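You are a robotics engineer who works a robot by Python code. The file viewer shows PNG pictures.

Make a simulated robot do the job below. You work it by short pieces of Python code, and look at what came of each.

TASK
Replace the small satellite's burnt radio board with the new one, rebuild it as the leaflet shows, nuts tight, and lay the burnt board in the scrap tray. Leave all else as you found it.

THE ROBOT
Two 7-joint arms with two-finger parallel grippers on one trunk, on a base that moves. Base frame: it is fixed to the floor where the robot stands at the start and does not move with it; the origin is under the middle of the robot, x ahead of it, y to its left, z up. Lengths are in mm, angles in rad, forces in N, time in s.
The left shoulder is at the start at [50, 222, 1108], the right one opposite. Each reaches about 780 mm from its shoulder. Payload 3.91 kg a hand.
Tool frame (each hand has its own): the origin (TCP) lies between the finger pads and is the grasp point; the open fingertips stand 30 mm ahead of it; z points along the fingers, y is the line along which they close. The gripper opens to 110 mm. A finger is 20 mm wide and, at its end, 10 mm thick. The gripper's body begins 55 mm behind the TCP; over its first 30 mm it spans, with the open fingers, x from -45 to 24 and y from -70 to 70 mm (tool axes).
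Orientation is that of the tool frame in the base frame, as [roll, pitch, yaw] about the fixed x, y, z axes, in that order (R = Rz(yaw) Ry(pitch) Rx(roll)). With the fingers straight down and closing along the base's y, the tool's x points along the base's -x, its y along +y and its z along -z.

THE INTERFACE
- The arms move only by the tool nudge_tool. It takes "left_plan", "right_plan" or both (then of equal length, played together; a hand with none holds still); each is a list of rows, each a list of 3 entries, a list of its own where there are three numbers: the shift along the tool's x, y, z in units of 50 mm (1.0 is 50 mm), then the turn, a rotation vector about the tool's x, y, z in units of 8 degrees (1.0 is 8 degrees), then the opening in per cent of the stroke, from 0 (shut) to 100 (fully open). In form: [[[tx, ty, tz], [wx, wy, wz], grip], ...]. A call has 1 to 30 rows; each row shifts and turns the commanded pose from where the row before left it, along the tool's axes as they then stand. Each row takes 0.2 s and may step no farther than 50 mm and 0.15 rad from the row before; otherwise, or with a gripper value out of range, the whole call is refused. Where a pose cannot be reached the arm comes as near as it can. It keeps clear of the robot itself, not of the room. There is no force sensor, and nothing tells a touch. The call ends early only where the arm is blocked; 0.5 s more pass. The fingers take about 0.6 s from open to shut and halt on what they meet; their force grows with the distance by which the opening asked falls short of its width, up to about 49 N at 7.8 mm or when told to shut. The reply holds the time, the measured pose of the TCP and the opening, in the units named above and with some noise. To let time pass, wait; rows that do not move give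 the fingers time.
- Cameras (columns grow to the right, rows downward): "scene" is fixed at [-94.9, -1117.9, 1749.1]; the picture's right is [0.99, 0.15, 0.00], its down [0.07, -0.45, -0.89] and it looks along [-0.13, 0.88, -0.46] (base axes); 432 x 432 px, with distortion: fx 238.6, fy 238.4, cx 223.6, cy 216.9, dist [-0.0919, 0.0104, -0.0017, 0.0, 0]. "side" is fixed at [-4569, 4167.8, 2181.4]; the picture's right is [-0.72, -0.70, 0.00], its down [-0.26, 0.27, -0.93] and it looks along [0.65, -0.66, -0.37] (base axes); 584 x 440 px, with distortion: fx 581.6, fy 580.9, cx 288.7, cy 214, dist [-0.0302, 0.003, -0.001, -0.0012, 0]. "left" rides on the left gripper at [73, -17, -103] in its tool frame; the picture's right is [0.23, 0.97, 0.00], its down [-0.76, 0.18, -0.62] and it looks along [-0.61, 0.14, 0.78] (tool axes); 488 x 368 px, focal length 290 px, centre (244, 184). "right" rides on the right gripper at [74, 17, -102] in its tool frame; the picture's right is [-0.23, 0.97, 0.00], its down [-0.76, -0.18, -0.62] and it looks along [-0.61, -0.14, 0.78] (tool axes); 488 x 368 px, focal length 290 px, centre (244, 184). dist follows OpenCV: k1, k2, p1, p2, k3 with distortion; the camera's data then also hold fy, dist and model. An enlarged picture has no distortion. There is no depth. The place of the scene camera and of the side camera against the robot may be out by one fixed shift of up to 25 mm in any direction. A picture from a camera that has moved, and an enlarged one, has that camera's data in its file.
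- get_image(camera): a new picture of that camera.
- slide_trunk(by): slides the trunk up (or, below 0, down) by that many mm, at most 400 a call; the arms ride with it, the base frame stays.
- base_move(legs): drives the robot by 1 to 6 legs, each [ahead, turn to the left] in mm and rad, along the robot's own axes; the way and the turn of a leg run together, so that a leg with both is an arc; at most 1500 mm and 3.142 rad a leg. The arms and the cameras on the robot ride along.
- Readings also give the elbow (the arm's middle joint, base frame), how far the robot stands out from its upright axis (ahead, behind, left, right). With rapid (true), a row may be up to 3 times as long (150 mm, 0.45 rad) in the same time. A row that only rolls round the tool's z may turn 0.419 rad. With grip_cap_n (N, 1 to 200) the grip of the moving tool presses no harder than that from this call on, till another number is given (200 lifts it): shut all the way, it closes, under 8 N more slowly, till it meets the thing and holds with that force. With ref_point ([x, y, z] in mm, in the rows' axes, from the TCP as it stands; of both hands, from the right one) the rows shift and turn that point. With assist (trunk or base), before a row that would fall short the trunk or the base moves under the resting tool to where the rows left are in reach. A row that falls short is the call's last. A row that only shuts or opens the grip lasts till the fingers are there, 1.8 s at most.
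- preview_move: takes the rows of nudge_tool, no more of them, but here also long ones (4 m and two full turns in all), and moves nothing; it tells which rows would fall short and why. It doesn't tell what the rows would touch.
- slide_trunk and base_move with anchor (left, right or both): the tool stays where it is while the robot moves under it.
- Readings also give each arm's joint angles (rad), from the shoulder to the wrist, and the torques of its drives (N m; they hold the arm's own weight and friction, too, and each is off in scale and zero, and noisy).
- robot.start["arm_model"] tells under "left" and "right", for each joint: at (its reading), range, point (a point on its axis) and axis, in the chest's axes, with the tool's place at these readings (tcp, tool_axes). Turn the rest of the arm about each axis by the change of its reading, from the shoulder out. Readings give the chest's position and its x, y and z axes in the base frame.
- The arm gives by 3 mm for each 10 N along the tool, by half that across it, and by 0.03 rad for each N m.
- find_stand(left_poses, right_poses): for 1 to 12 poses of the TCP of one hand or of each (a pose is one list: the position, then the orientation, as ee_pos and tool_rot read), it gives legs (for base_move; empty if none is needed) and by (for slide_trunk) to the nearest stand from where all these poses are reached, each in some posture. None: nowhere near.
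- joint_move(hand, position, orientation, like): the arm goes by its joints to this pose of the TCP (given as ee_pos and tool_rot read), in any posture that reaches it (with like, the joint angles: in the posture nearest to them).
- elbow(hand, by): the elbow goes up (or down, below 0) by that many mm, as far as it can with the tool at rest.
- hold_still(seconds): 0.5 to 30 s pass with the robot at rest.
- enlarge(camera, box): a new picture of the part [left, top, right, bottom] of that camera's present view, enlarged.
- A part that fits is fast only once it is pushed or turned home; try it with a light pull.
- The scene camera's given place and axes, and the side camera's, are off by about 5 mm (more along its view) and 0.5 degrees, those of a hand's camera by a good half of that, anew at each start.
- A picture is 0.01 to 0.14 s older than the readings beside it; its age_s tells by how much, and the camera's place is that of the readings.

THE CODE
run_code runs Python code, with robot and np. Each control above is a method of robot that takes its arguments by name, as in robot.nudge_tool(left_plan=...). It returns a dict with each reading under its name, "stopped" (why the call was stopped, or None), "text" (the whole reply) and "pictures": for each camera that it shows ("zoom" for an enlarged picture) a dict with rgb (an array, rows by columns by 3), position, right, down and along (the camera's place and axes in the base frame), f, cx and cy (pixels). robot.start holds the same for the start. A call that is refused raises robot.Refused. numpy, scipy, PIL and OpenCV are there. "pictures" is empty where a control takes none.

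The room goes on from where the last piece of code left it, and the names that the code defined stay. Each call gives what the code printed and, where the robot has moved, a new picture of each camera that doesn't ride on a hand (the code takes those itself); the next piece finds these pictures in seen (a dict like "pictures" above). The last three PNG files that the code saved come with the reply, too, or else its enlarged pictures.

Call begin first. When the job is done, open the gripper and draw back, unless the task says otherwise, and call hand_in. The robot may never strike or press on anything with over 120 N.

Request:
begin()

```text
The code runs in /workdir/runs/start0.
time_s: 0.0
left_ee_pos: [302.0, 350.1, 1135.3]
left_tool_rot: [3.14, 0.001, -3.14]
left_gripper_width: 110.0
left_joint angles: [0.157, 2.143, 0.269, 1.981, 2.271, -1.698, 0.492]
left_joint torques: [6.0, 10.71, 5.9, -2.7, -0.02, 0.13, -0.01]
left_elbow: [43.8, 471.7, 1277.0]
right_ee_pos: [403.4, 2.0, 1126.2]
right_tool_rot: [-3.141, -0.001, -3.14]
right_gripper_width: 110.0
right_joint angles: [1.847, 0.157, -1.216, 1.433, -1.333, 1.99, -1.766]
right_joint torques: [11.79, 1.25, 5.49, -0.59, -0.01, -0.05, 0.26]
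right_elbow: [336.9, -249.8, 1196.5]
trunk travel left (down, up): [-350.0, 132.0]
robot x, y, heading: [0.3, 1.3, -0.001]
stands out: [449.0, 293.0, 543.0, 316.0]
chest position: [0.6, 0.3, 1108.7]
chest axes: [[1.0, 0.0, 0.0], [0.0, 1.0, 0.0], [0.0, 0.0, 1.0]]
at 0 s; pictures: scene, side
```

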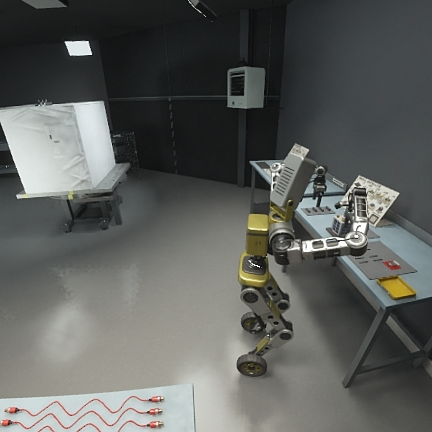

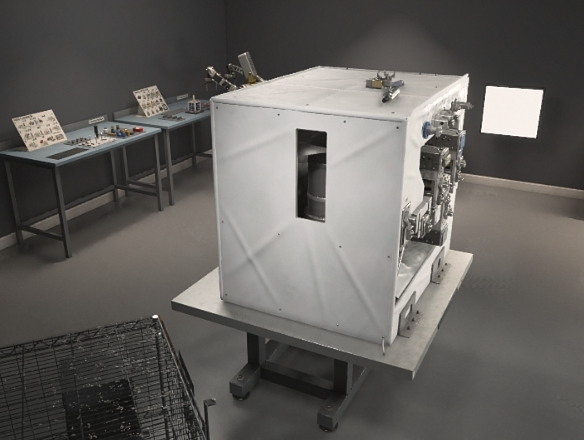

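```python
from PIL import Image
import cv2, json
def save(p,name,scale=1):
    im=Image.fromarray(p['rgb'])
    if scale!=1: im=im.resize((int(im.width*scale),int(im.height*scale)),Image.LANCZOS)
    im.save(name)
print(robot.start.keys())
print(robot.start['arm_model'])
l=robot.get_image(camera='left');r=robot.get_image(camera='right')
print(l['text'])
save(l['pictures']['left'],'l.png',2);save(r['pictures']['right'],'r.png',2)
z=robot.enlarge(camera='scene',box=[290,160,432,310]);save(z['pictures']['zoom'],'z.png',2)
print({k:v for k,v in z['pictures']['zoom'].items() if k!='rgb'},z['pictures']['zoom']['rgb'].shape)
```

```text
dict_keys(['stopped', 'text', 'time_s', 'left_ee_pos', 'left_tool_rot', 'left_gripper_width', 'left_joint angles', 'left_joint torques', 'left_elbow', 'right_ee_pos', 'right_tool_rot', 'right_gripper_width', 'right_joint angles', 'right_joint torques', 'right_elbow', 'trunk travel left (down, up)', 'robot x, y, heading', 'stands out', 'chest position', 'chest axes', 'pictures', 'arm_model'])
{'left': {'at': [0.15778, 2.14361, 0.26913, 1.98095, 2.27067, -1.69803, 0.49218], 'range': [[-1.15192, 2.96706], [-0.40143, 2.56563], [-2.56563, 2.56563], [0.03491, 2.51327], [-2.86234, 2.86234], [-2.00713, 2.00713], [-3.00197, 3.00197]], 'point': [[50.0, 157.8, 0.0], [50.0, 222.2, 0.0], [42.4, 297.3, 47.8], [43.0, 469.4, 166.8], [129.4, 440.6, 191.3], [300.7, 349.1, 216.3], [300.8, 349.1, 161.3]], 'axis': [[0.0, -1.0, 0.0], [0.9876, 0.0, 0.1571], [0.0852, -0.8403, -0.5353], [0.3899, 0.5226, -0.7583], [-0.8748, 0.4673, -0.1278], [-0.471, -0.8821, -0.0007], [-0.0012, -0.0002, 1.0]], 'slides': [False, False, False, False, False, False, False], 'tcp': [300.9, 349.2, 26.3], 'tool_axes': [[-1.0, -0.0017, -0.0012], [-0.0017, 1.0, 0.0002], [0.0012, 0.0002, -1.0]]},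 'right': {'at': [1.84621, 0.15656, -1.21702, 1.43239, -1.33361, 1.98968, -1.76575], 'range': [[-1.15192, 2.96706], [-0.40143, 2.56563], [-2.56563, 2.56563], [0.03491, 2.51327], [-2.86234, 2.86234], [-2.00713, 2.00713], [-3.00197, 3.00197]], 'point': [[50.0, -157.8, 0.0], [50.0, -222.2, 0.0], [134.9, -236.2, 24.0], [333.8, -250.1, 87.4], [368.8, -173.2, 129.2], [403.5, 2.4, 208.8], [403.5, 2.4, 153.8]], 'axis': [[0.0, -1.0, 0.0], [0.272, 0.0, -0.9623], [0.9505, -0.1559, 0.2687], [-0.3071, -0.3423, 0.888], [0.1772, 0.8962, 0.4067], [-0.981, 0.1939, 0.0001], [-0.0001, 0.0, -1.0]], 'slides': [False, False, False, False, False, False, False], 'tcp': [403.5, 2.3, 18.8], 'tool_axes': [[-1.0, 0.0001, 0.0001], [0.0001, 1.0, 0.0], [-0.0001, 0.0, -1.0]]}}
taken
{'position': array([  -94.9, -1117.9,  1749.1]), 'right': array([0.9894, 0.1451, 0.    ]), 'down': array([ 0.0665, -0.4535, -0.8888]), 'along': array([-0.129 ,  0.8794, -0.4584]), 'f': 627.2, 'cx': -173.3, 'cy': 161.3, 'age_s': 0.074} (432, 432, 3)
at 0 s; pictures: l.png, r.png, z.png
```

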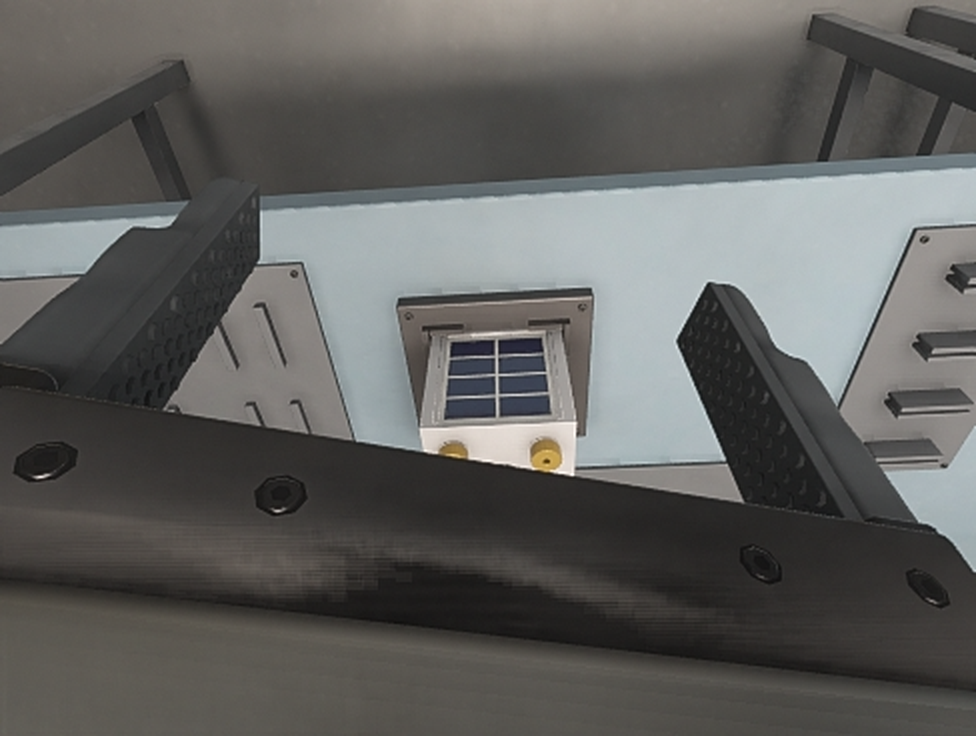

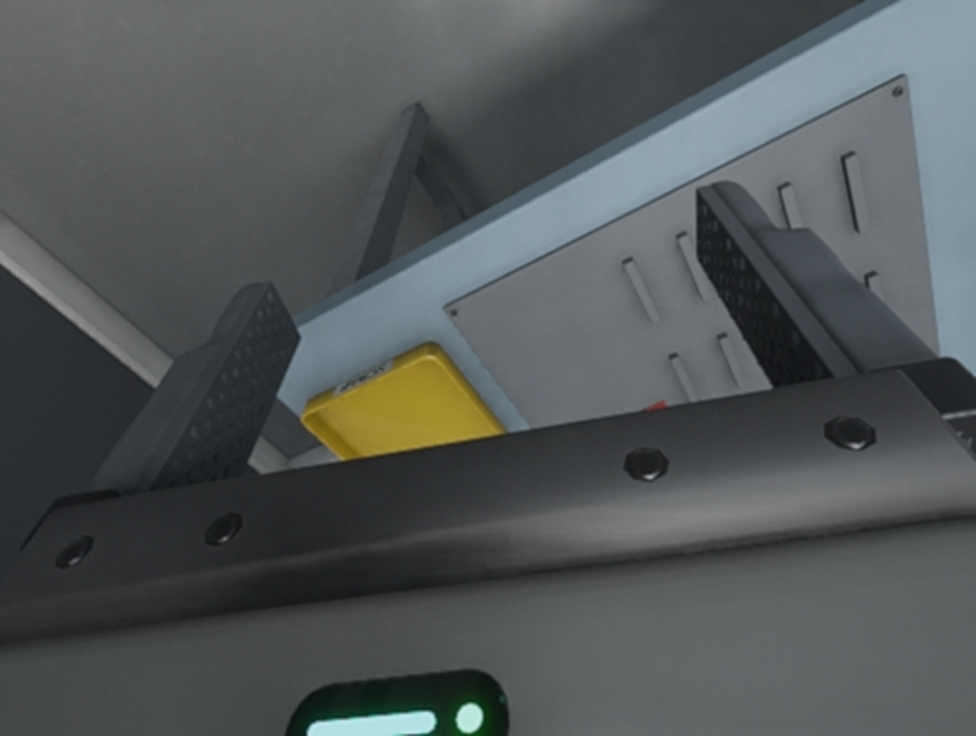

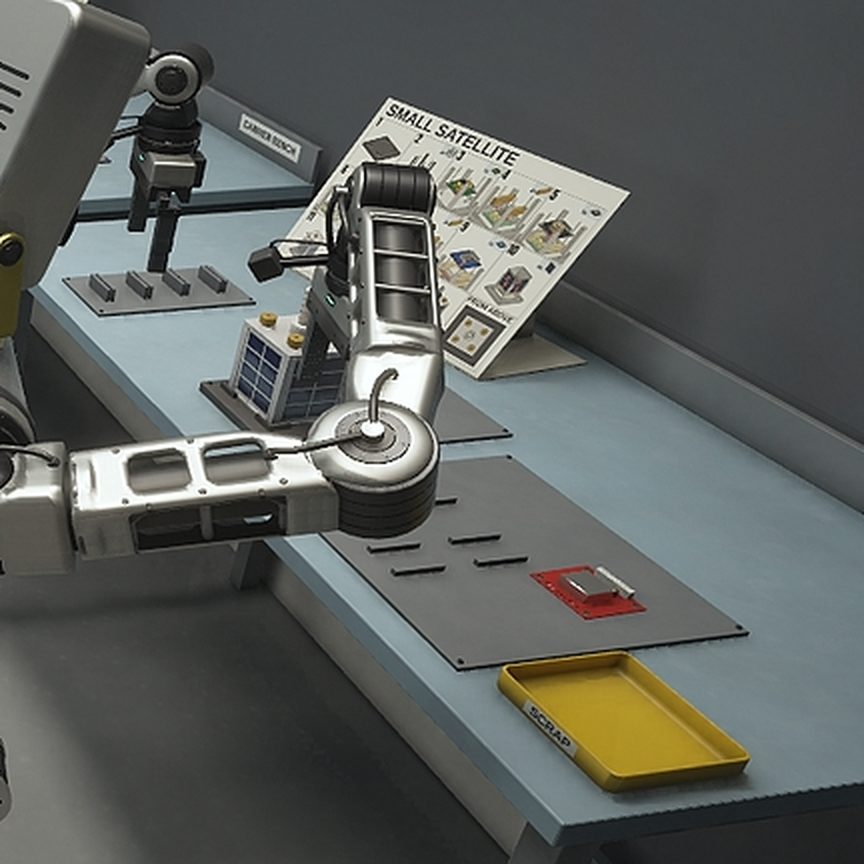

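```python
from scipy.spatial.transform import Rotation as Rot
import time, pickle
np.set_printoptions(precision=3,suppress=True,linewidth=150)
S={'r':robot.start}
def upd(r):
    if 'left_ee_pos' in r: S['r']=r
    if r.get('stopped'): print('STOPPED:',r['stopped'], '|', r['text'][:400])
    return r
def pose(h):
    r=S['r'];return np.array(r[h+'_ee_pos'],float),Rot.from_euler('xyz',r[h+'_tool_rot']).as_matrix()
def ray(p,u,v):
    d=np.array(p['along'])+np.array(p['right'])*(u-p['cx'])/p['f']+np.array(p['down'])*(v-p['cy'])/p['f']
    return np.array(p['position'],float),d/np.linalg.norm(d)
def onz(p,u,v,z):
    o,d=ray(p,u,v);return o+d*(z-o[2])/d[2]
def proj(p,X):
    d=np.array(X,float)-p['position'];w=d@p['along']
    return np.stack([p['cx']+p['f']*(d@p['right'])/w,p['cy']+p['f']*(d@p['down'])/w],-1)
def tri(*obs):
    A=np.zeros((3,3));b=np.zeros(3);rs=[]
    for p,u,v in obs:
        o,d=ray(p,u,v);M=np.eye(3)-np.outer(d,d);A+=M;b+=M@o;rs.append((o,M))
    X=np.linalg.solve(A,b);return X,[round(float(np.linalg.norm(M@(X-o))),2) for o,M in rs]
pl=l['pictures']['left'];pr=r['pictures']['right'];pz=z['pictures']['zoom']
print({k:v for k,v in pl.items() if k!='rgb'})
print(l.keys())
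print('mat corner',tri((pr,454/2,313/2),(pz,461/2,661/2)))
print('mat corner2',tri((pr,897/2,91/2),(pl,294/2,273/2)))
print('nut',tri((pl,546/2,456/2),(pz,268/2,317/2)),tri((pl,453/2,450/2),(pz,296/2,338/2)))
z2=robot.enlarge(camera='scene',box=[335,170,405,240]);save(z2['pictures']['zoom'],'z.png',2)
```

```text
{'position': array([ 228.2,  331.8, 1237.2]), 'right': array([-0.229,  0.973, -0.001]), 'down': array([0.76 , 0.179, 0.624]), 'along': array([ 0.608,  0.143, -0.781]), 'f': 289.5, 'cx': 244.0, 'cy': 184.0, 'age_s': 0.094}
dict_keys(['stopped', 'text', 'taken', 'pictures'])
mat corner (array([555.146, -58.521, 876.728]), [5.71, 5.71])
mat corner2 (array([470.907, 239.139, 853.005]), [0.61, 0.61])
nut (array([ 475.422,  424.842, 1006.574]), [8.41, 8.41]) (array([ 492.124,  371.199, 1002.824]), [11.92, 11.92])
at 0 s; pictures: z.png
```

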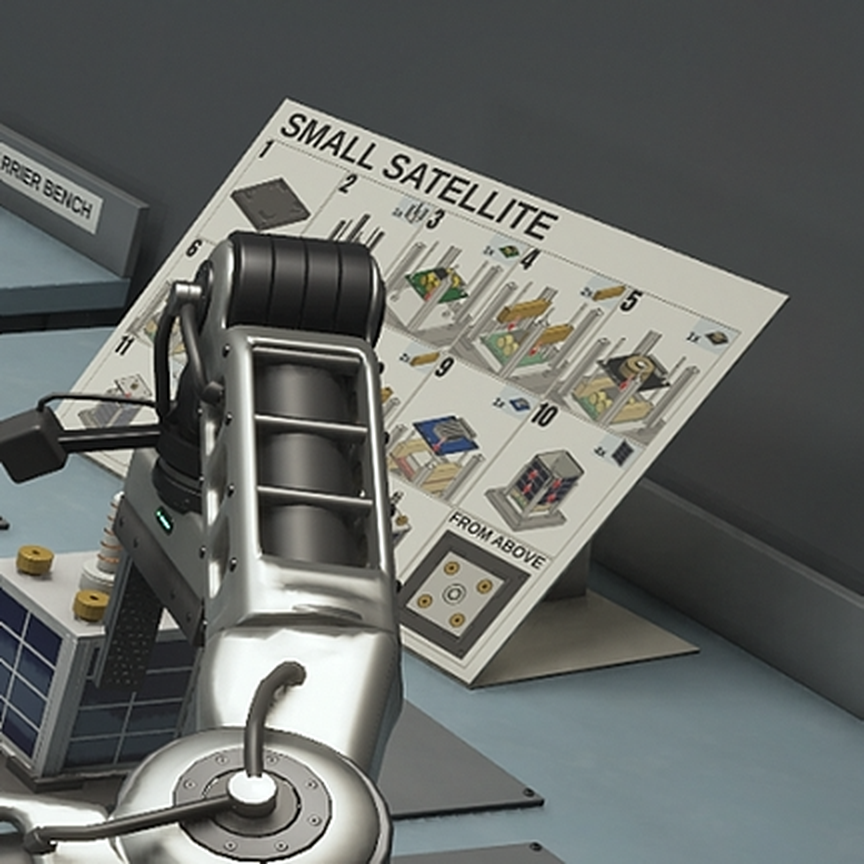

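```python
G={'left':100.0,'right':100.0}
def Rz(a): return Rot.from_euler('z',a,degrees=True).as_matrix()
def Ry(a): return Rot.from_euler('y',a,degrees=True).as_matrix()
def Rx(a): return Rot.from_euler('x',a,degrees=True).as_matrix()
DOWN=np.diag([-1.,1,-1])
def ori(yaw=0,tilt=0,roll=0):
    # yaw about base z; tilt>0: fingers lean ahead (away from camera side)
    return Rz(yaw)@Ry(-tilt)@Rx(roll)@DOWN
def mkrows(p0,R0,wps,g0,step=40,astep=0.13):
    rows=[];g=g0
    for wp in wps:
        p1=p0 if wp[0] is None else np.array(wp[0],float); R1=R0 if wp[1] is None else wp[1]
        g1=g if len(wp)<3 or wp[2] is None else wp[2]
        st=wp[3] if len(wp)>3 else step
        rv=Rot.from_matrix(R0.T@R1).as_rotvec()
        n=max(1,int(np.ceil(np.linalg.norm(p1-p0)/st-1e-6)),int(np.ceil(np.linalg.norm(rv)/astep-1e-6)))
        Rc=R0
        for i in range(n):
            t=Rc.T@((p1-p0)/n)
            rows.append([list(map(float,t/50)),list(map(float,rv/n/np.radians(8))),float(g1)])
            Rc=Rc@Rot.from_rotvec(rv/n).as_matrix()
        p0,R0,g=p1,R1,g1
    return rows,p0,R0,g
def path(h,wps,step=40,astep=0.13,**kw):
    p0,R0=pose(h)
    rows,p1,R1,g=mkrows(p0,R0,wps,G[h],step,astep)
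    for i in range(0,len(rows),30):
        r=upd(robot.nudge_tool(**{h+'_plan':rows[i:i+30]},**kw))
        if r['stopped']: break
    G[h]=g
    p,R=pose(h)
    print(h,'at',p,'err',p-p1,'rot err',np.degrees(Rot.from_matrix(R@R1.T).as_rotvec()),'w',r[h+'_gripper_width'])
    return r
def move(h,p=None,R=None,g=None,**kw): return path(h,[(p,R,g)],**kw)
def prev(h,wps):
    p0,R0=pose(h)
    rows,_,_,_=mkrows(p0,R0,wps,G[h],4000,2.0)
    r=robot.preview_move(**{h+'_plan':rows});print(r['text']);return r
def pic(h,name=None,scale=2,rot=False):
    p=robot.get_image(camera=h)['pictures'][h]
    if name: save(p,name,scale)
    return p
def zoom(h,box,name=None,scale=2):
    p=robot.enlarge(camera=h,box=[int(b) for b in box])['pictures']['zoom']
    if name: save(p,name,scale)
    return p
prev('left',[([480,380,1200],ori(0,45))])
r=move('left',[480,380,1200],ori(0,45))
print(r['text'],r['pictures'].keys())
p1=pic('left','l.png')
```

```text
every row is in reach
left at [ 479.6  380.2 1199.2] err [-0.4  0.2 -0.8] rot err [-0.227  0.08   0.037] w 110.0
time_s: 1.9
left_ee_pos: [479.6, 380.2, 1199.2]
left_tool_rot: [-3.136, 0.784, -3.137]
left_gripper_width: 110.0
left_joint angles: [-0.059, 2.126, 0.414, 1.763, 1.876, -1.028, 0.449]
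left_joint torques: [9.33, 12.0, 6.72, -2.3, -0.51, 0.65, 0.04]
left_elbow: [79.9, 471.5, 1269.4]
right_ee_pos: [403.3, 2.1, 1126.3]
right_tool_rot: [-3.141, -0.001, -3.14]
right_gripper_width: 110.0
right_joint angles: [1.847, 0.157, -1.216, 1.433, -1.333, 1.99, -1.766]
right_joint torques: [11.31, 1.15, 5.38, -0.79, 0.01, -0.03, 0.22]
right_elbow: [336.9, -249.8, 1196.5]
left joints allow a turn about the tool's z of: [3.491, -2.793]
trunk travel left (down, up): [-350.0, 132.0]
robot x, y, heading: [0.3, 1.3, -0.001]
stands out: [507.0, 293.0, 542.0, 316.0]
chest position: [0.5, 0.4, 1108.7]
chest axes: [[1.0, 0.0, 0.0001], [0.0, 1.0, -0.0001], [-0.0001, 0.0001, 1.0]] dict_keys([])
at 2 s; pictures: scene, side, l.png
```

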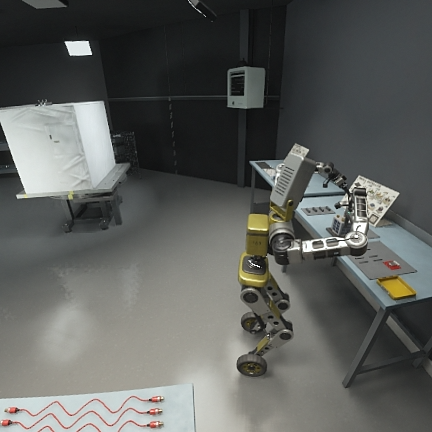

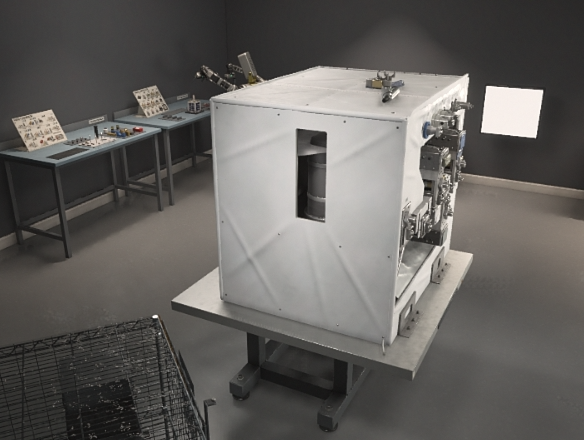

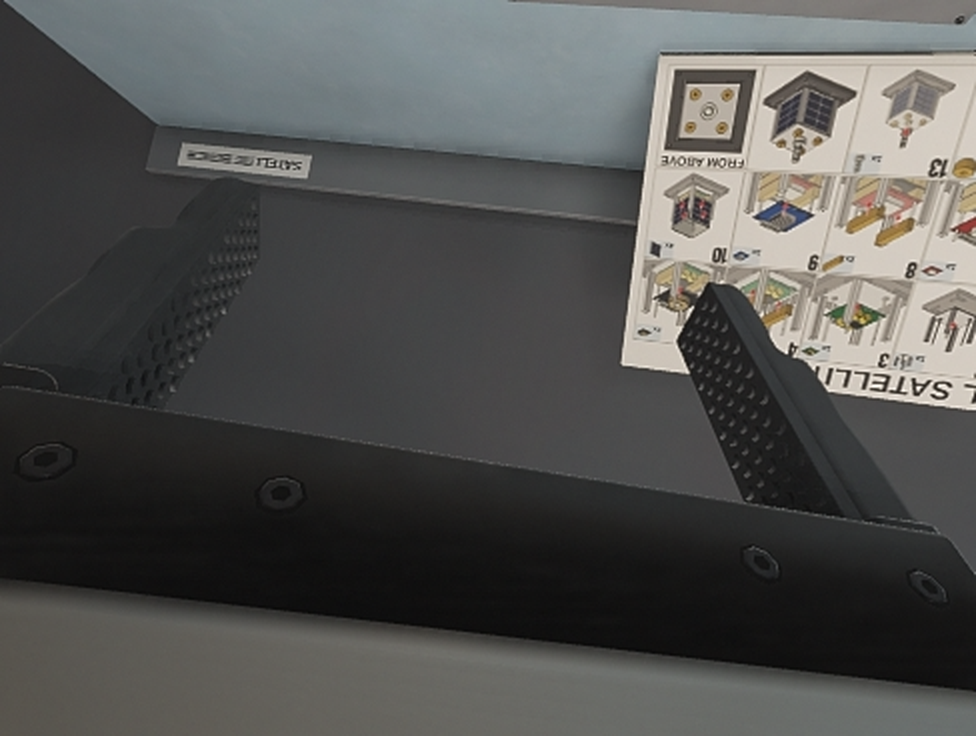

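```python
pz2=z2['pictures']['zoom']
print(tri((p1,311,182.5),(pz2,789/2,294/2)),tri((p1,330,26),(pz2,470/2,687/2)))
# camera geometry in tool frame
CAM={}
for h,p in (('left',p1),('right',pic('right'))):
    t,R=pose(h)
    CAM[h]=dict(pos=R.T@(p['position']-t),M=R.T@np.stack([p['right'],p['down'],p['along']],1))
    print(CAM[h])
```

```text
(array([ 953.104,  597.005, 1130.172]), [15.18, 15.18]) (array([801.432, 527.25 , 878.692]), [11.67, 11.67])
{'pos': array([  72.328,  -18.407, -103.094]), 'M': array([[ 0.227, -0.76 , -0.609],
       [ 0.974,  0.178,  0.141],
       [ 0.001, -0.625,  0.781]])}
{'pos': array([  73.977,   16.457, -102.736]), 'M': array([[-0.228, -0.76 , -0.609],
       [ 0.974, -0.179, -0.141],
       [-0.002, -0.625,  0.781]])}
at 2 s; pictures: none, as the robot has not moved
```

```python
def look_tcp(h,R,target,dist,uv=(244,110)):
    M=CAM[h]['M'];d=M@np.array([(uv[0]-244)/289.5,(uv[1]-184)/289.5,1]);d/=np.linalg.norm(d)
    cam=np.array(target,float)-R@d*dist
    return cam-R@CAM[h]['pos']
R=ori(10,35);t=look_tcp('left',R,[850,760,1000],480,(244,115));print(t)
prev('left',[(t,R)])
move('left',t,R)
p2=pic('left','l.png')
```

```text
[ 565.122  681.904 1198.177]
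left hand would fall short: row 1 (row 1: the arm is stretched; short by 71.0 mm and 0.052 rad; no clear posture reaches the last pose from here; it does with the base 200.0 mm ahead and 0.0 to the left; with assist the robot looks for a place from which the rows are in reach)
left at [ 545.7  612.9 1197.2] err [-19.422 -69.004  -0.977] rot err [ 0.398 -2.382 -2.325] w 110.0
at 4 s; pictures: scene, side, l.png
```

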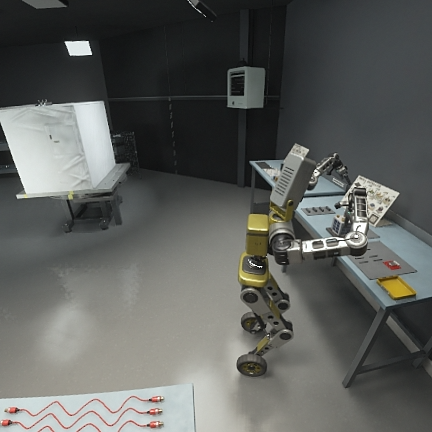

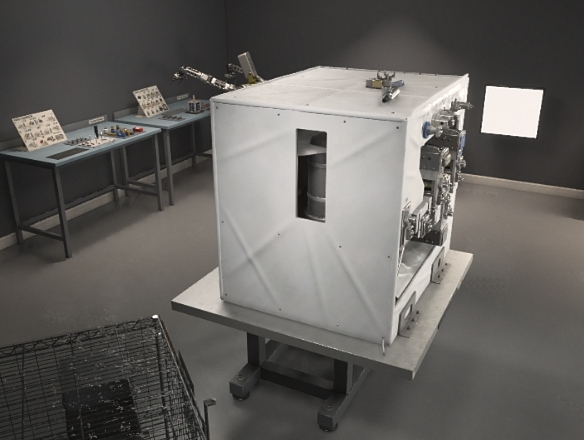

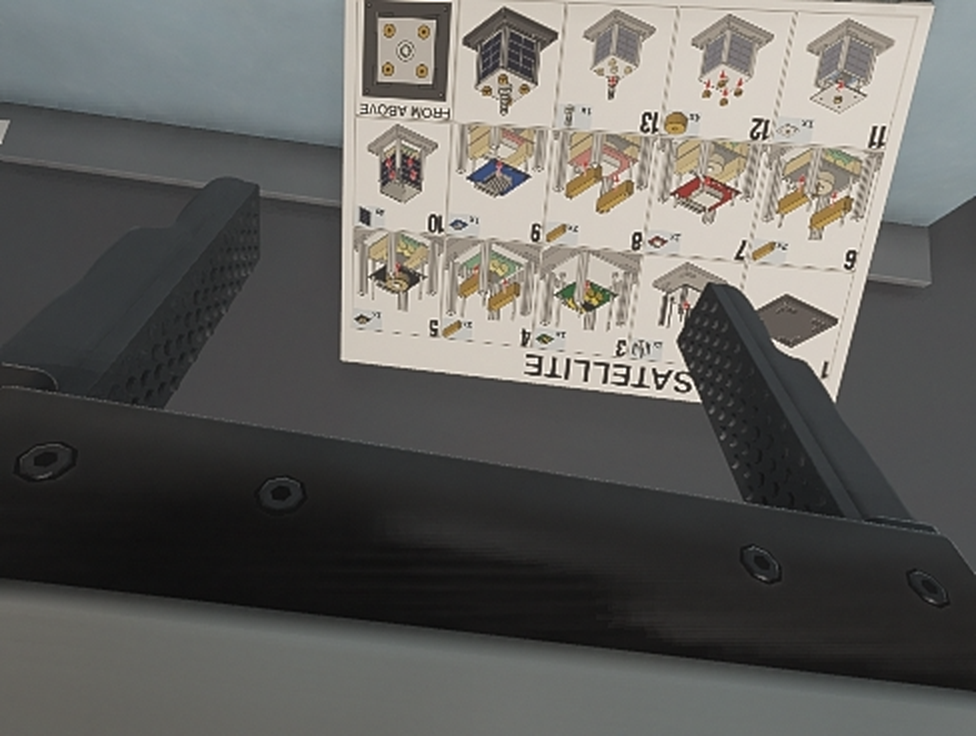

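```python
def zrot(h,box,name,scale=2):
    p=zoom(h,box); im=Image.fromarray(p['rgb'][::-1,::-1]); im=im.resize((int(im.width*scale),int(im.height*scale)),Image.LANCZOS); im.save(name); return p
ims=[]
zrot('left',[320,0,460,140],'a.png',2.5)
zrot('left',[170,0,330,125],'b.png',2.5)
zrot('left',[170,100,340,190],'c.png',2.5)
```

```text
at 4 s; pictures: a.png, b.png, c.png
```

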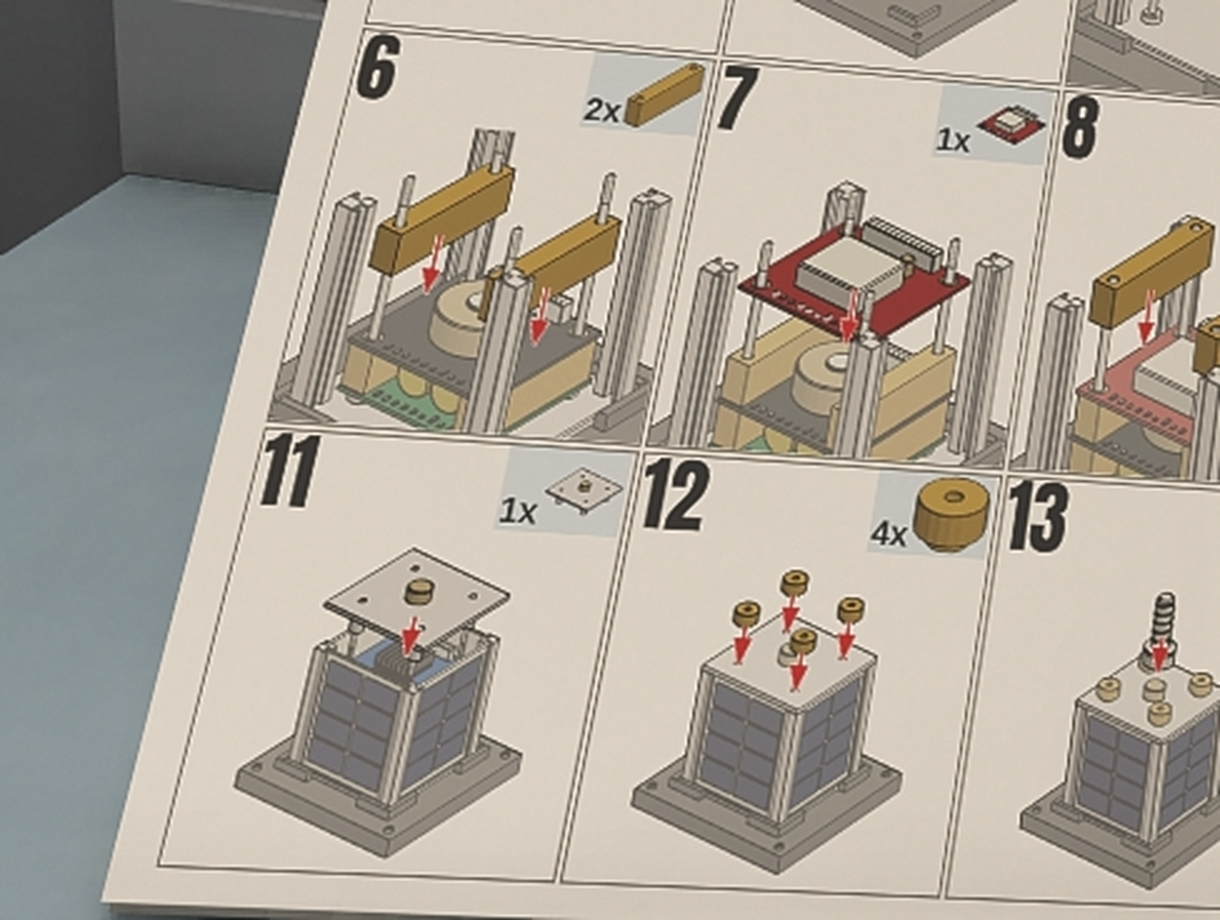

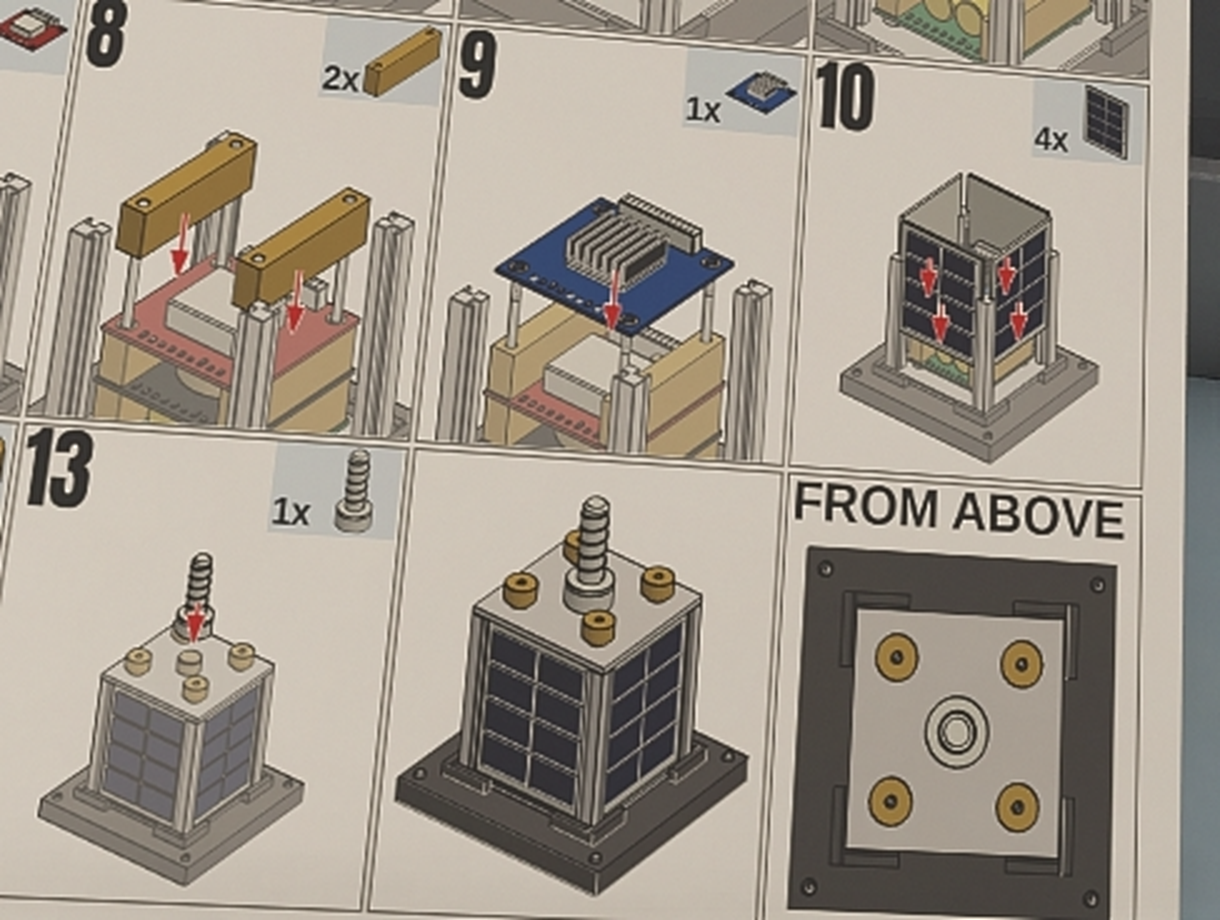

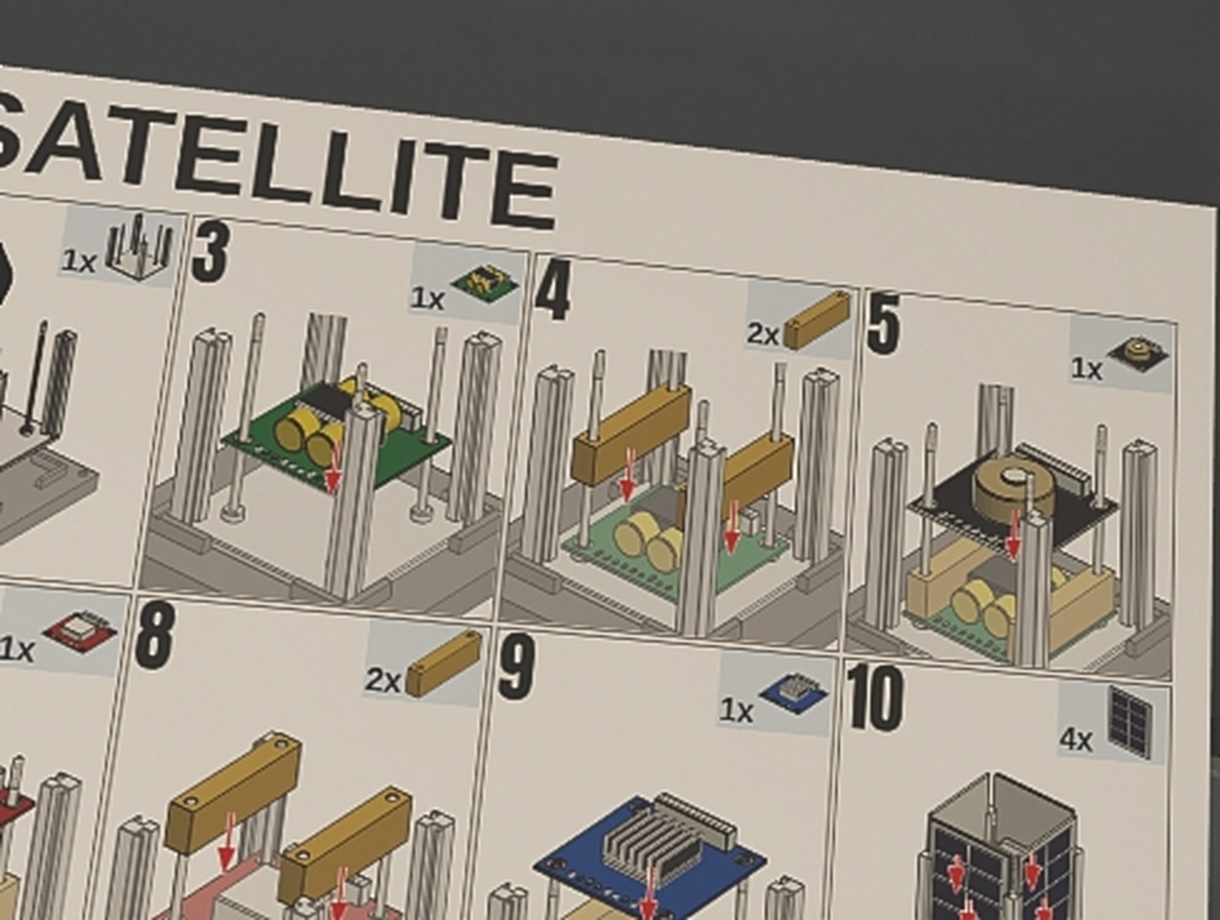

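```python
zrot('left',[315,125,435,205],'a.png',2.5)
zrot('left',[315,62,385,122],'b.png',2.5)
zrot('left',[380,5,460,72],'c.png',2.5)
```

```text
at 4 s; pictures: a.png, b.png, c.png
```

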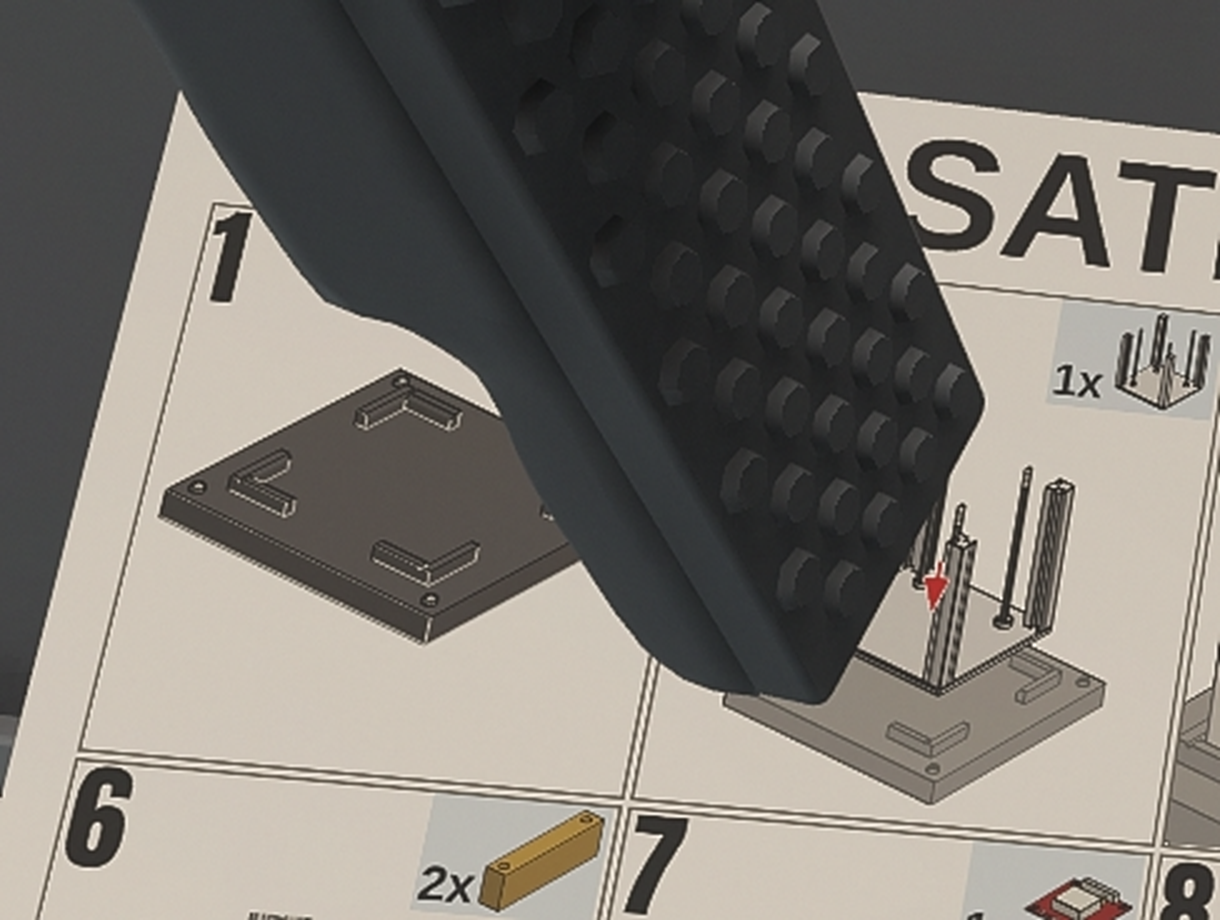

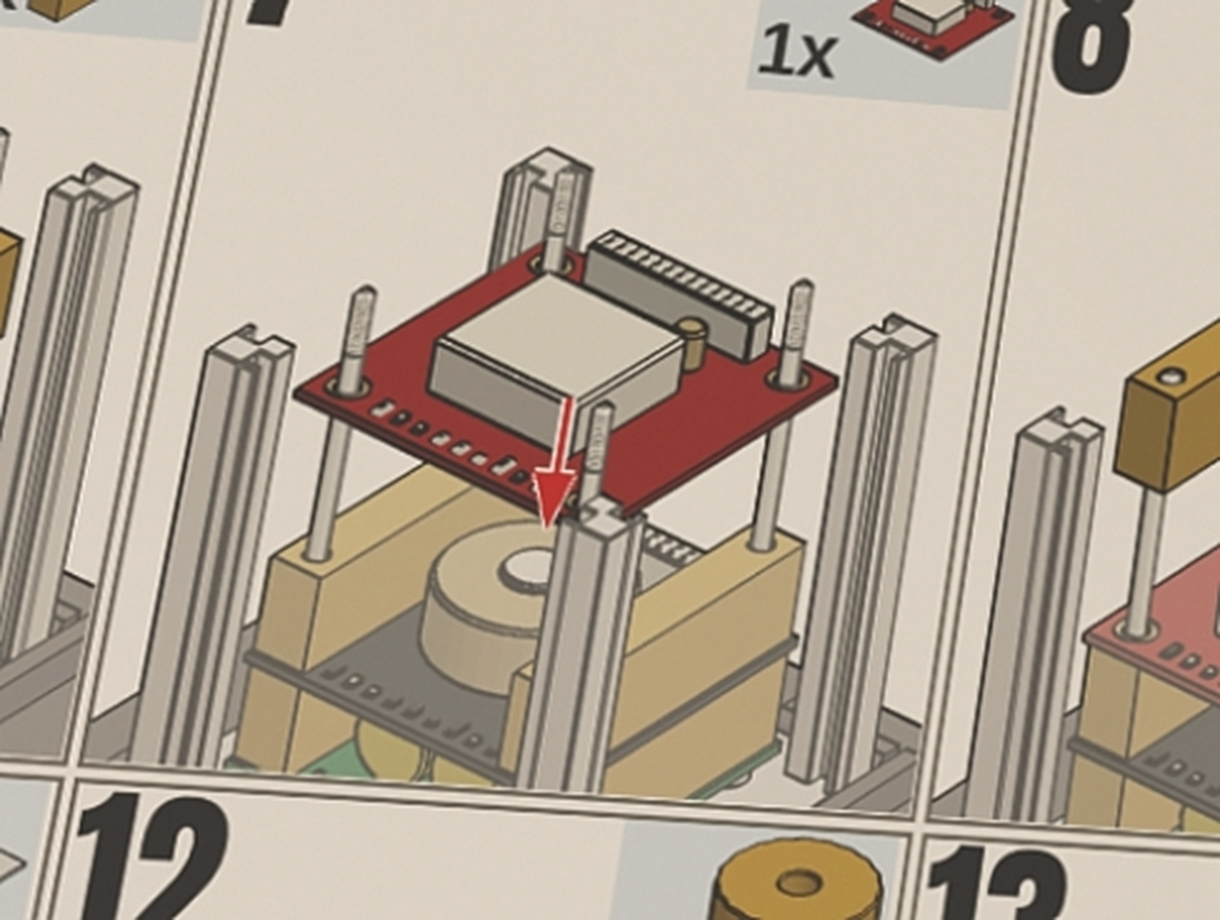

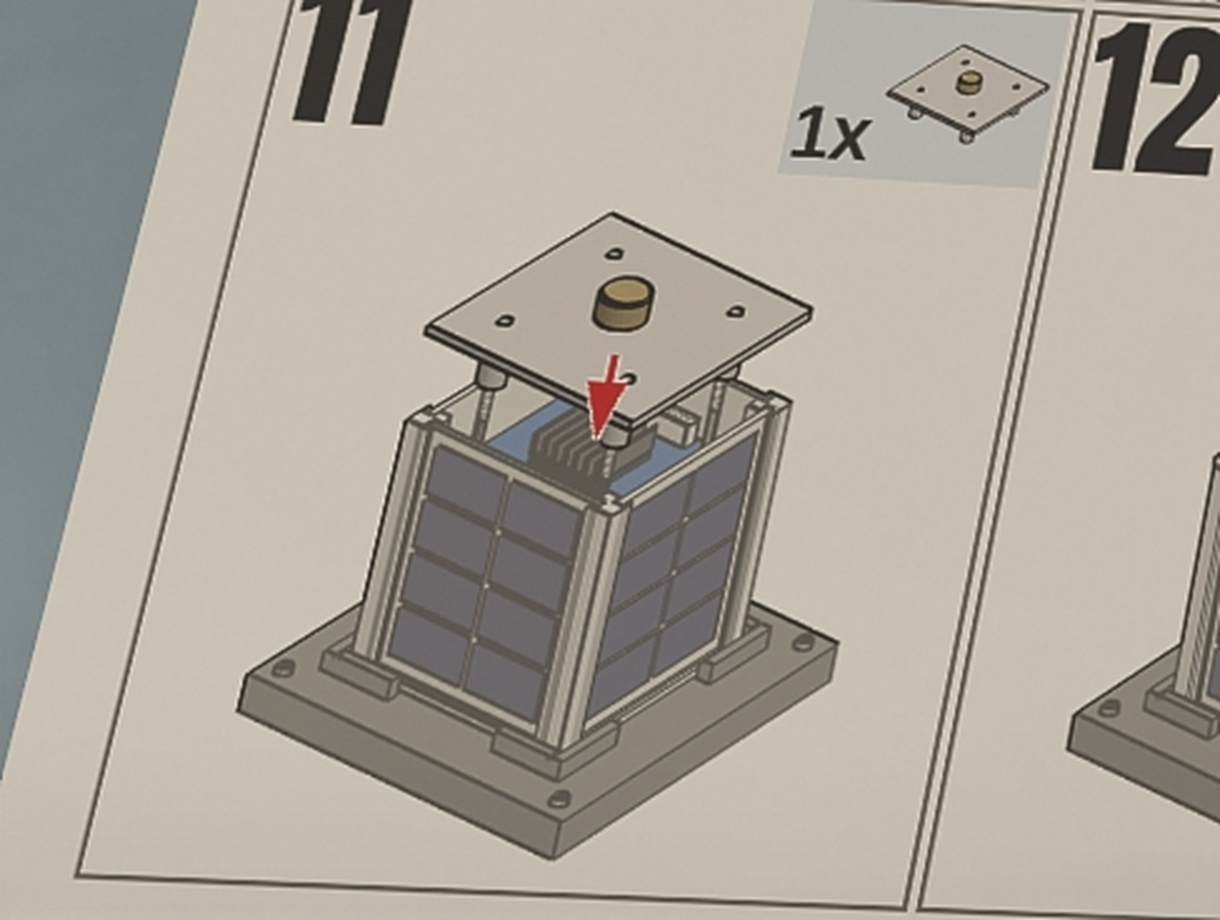

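```python
def ok(h,wps):
    p0,R0=pose(h)
    rows,_,_,_=mkrows(p0,R0,wps,G[h],4000,2.0)
    r=robot.preview_move(**{h+'_plan':rows})
    if 'every row is in reach' not in r['text']: print(r['text']); return False
    return True
def go(h,wps,**kw):
    if not ok(h,wps): raise RuntimeError('not reachable')
    return path(h,wps,**kw)
def picr(h,name,scale=2):
    p=pic(h); im=Image.fromarray(p['rgb'][::-1,::-1]); im=im.resize((int(im.width*scale),int(im.height*scale)),Image.LANCZOS); im.save(name); return p
go('left',[([450,520,1200],ori(0,0))])
p3=pic('left','a.png')
go('left',[([500,380,1200],ori(0,-10))])
p4=pic('left','b.png')
```

```text
left at [ 448.5  520.4 1200.2] err [-1.5  0.4  0.2] rot err [ 0.206 -0.057  0.034] w 110.0
left hand would fall short: row 1 (row 1: joint 2, 6 at its end (1 is at the shoulder); short by 59.0 mm and 0.07 rad; the last pose is in reach with the trunk moved by 100.0 mm; with assist the robot looks for a place from which the rows are in reach)
Traceback (most recent call last):
  File "code8", line 15, in <module>
    go('left',[([500,380,1200],ori(0,-10))])
    ~~^^^^^^^^^^^^^^^^^^^^^^^^^^^^^^^^^^^^^^
  File "code8", line 9, in go
    if not ok(h,wps): raise RuntimeError('not reachable')
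                      ^^^^^^^^^^^^^^^^^^^^^^^^^^^^^^^^^^^
RuntimeError: not reachable
at 7 s; pictures: scene, side, a.png
```

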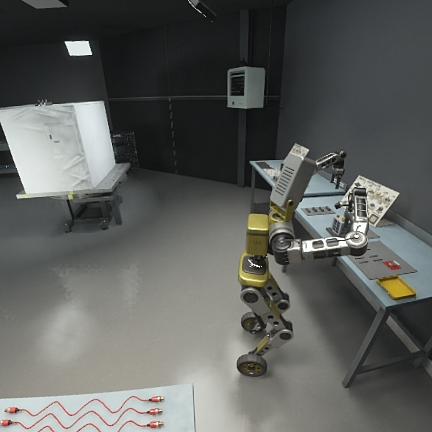

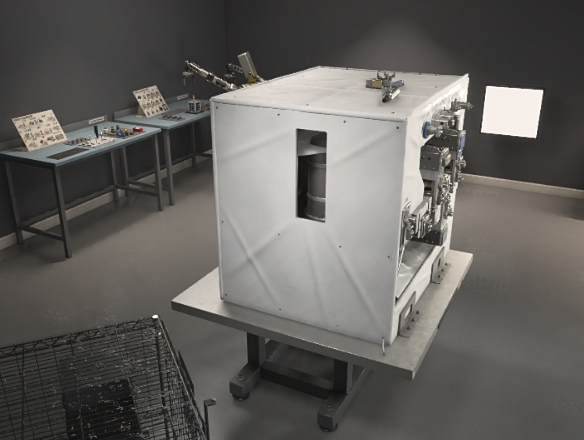

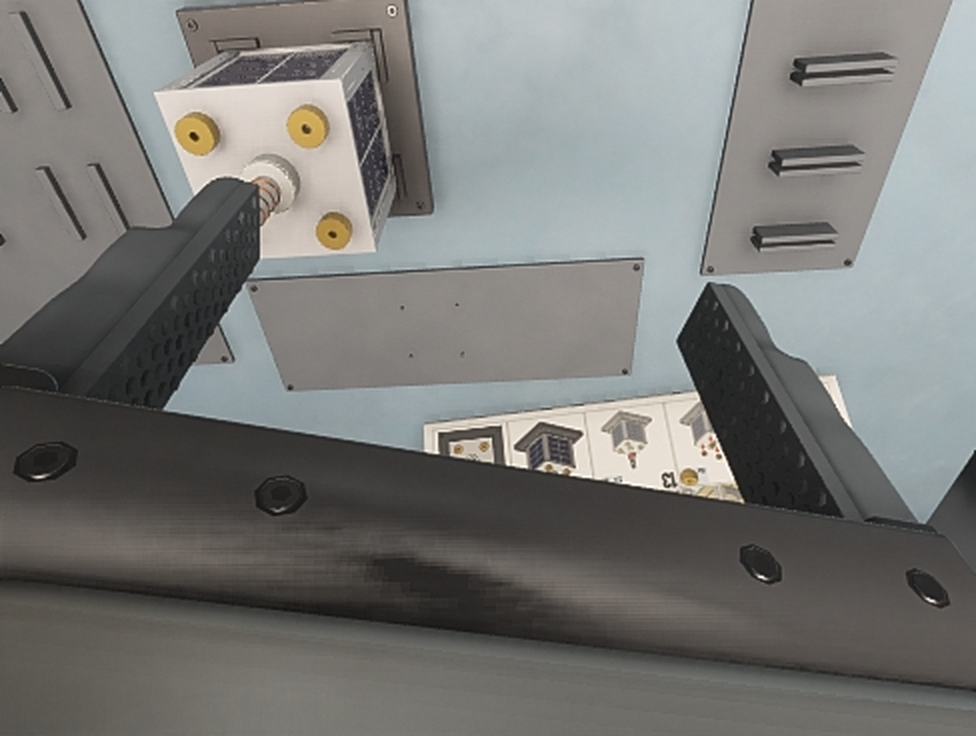

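```python
za=zoom('left',[70,0,230,135],'a.png',2.5)
zb=zoom('left',[120,110,330,210],'b.png',2.5)
zc=zoom('left',[340,0,488,145],'c.png',2.5)
for u,v in [(643,259),(248,281),(286,391),(630,376),(402,307),(457,304),(411,355),(462,354),(702,274),(853,267),(177,8),(433,214),(233,362)]:
    print((u,v),onz(p3,u/2,v/2,853))
```

```text
(643, 259) [579.361 686.018 853.   ]
(248, 281) [680.063 352.574 853.   ]
(286, 391) [804.875 387.615 853.   ]
(630, 376) [705.24  724.812 853.   ]
(402, 307) [675.959 489.627 853.   ]
(457, 304) [661.224 538.187 853.   ]
(411, 355) [729.2   505.908 853.   ]
(462, 354) [716.591 554.264 853.   ]
(702, 274) [581.238 742.501 853.   ]
(853, 267) [544.613 868.056 853.   ]
(177, 8) [476.452 311.478 853.   ]
(433, 214) [580.32  501.884 853.   ]
(233, 362) [777.998 336.031 853.   ]
at 7 s; pictures: a.png, b.png, c.png
```

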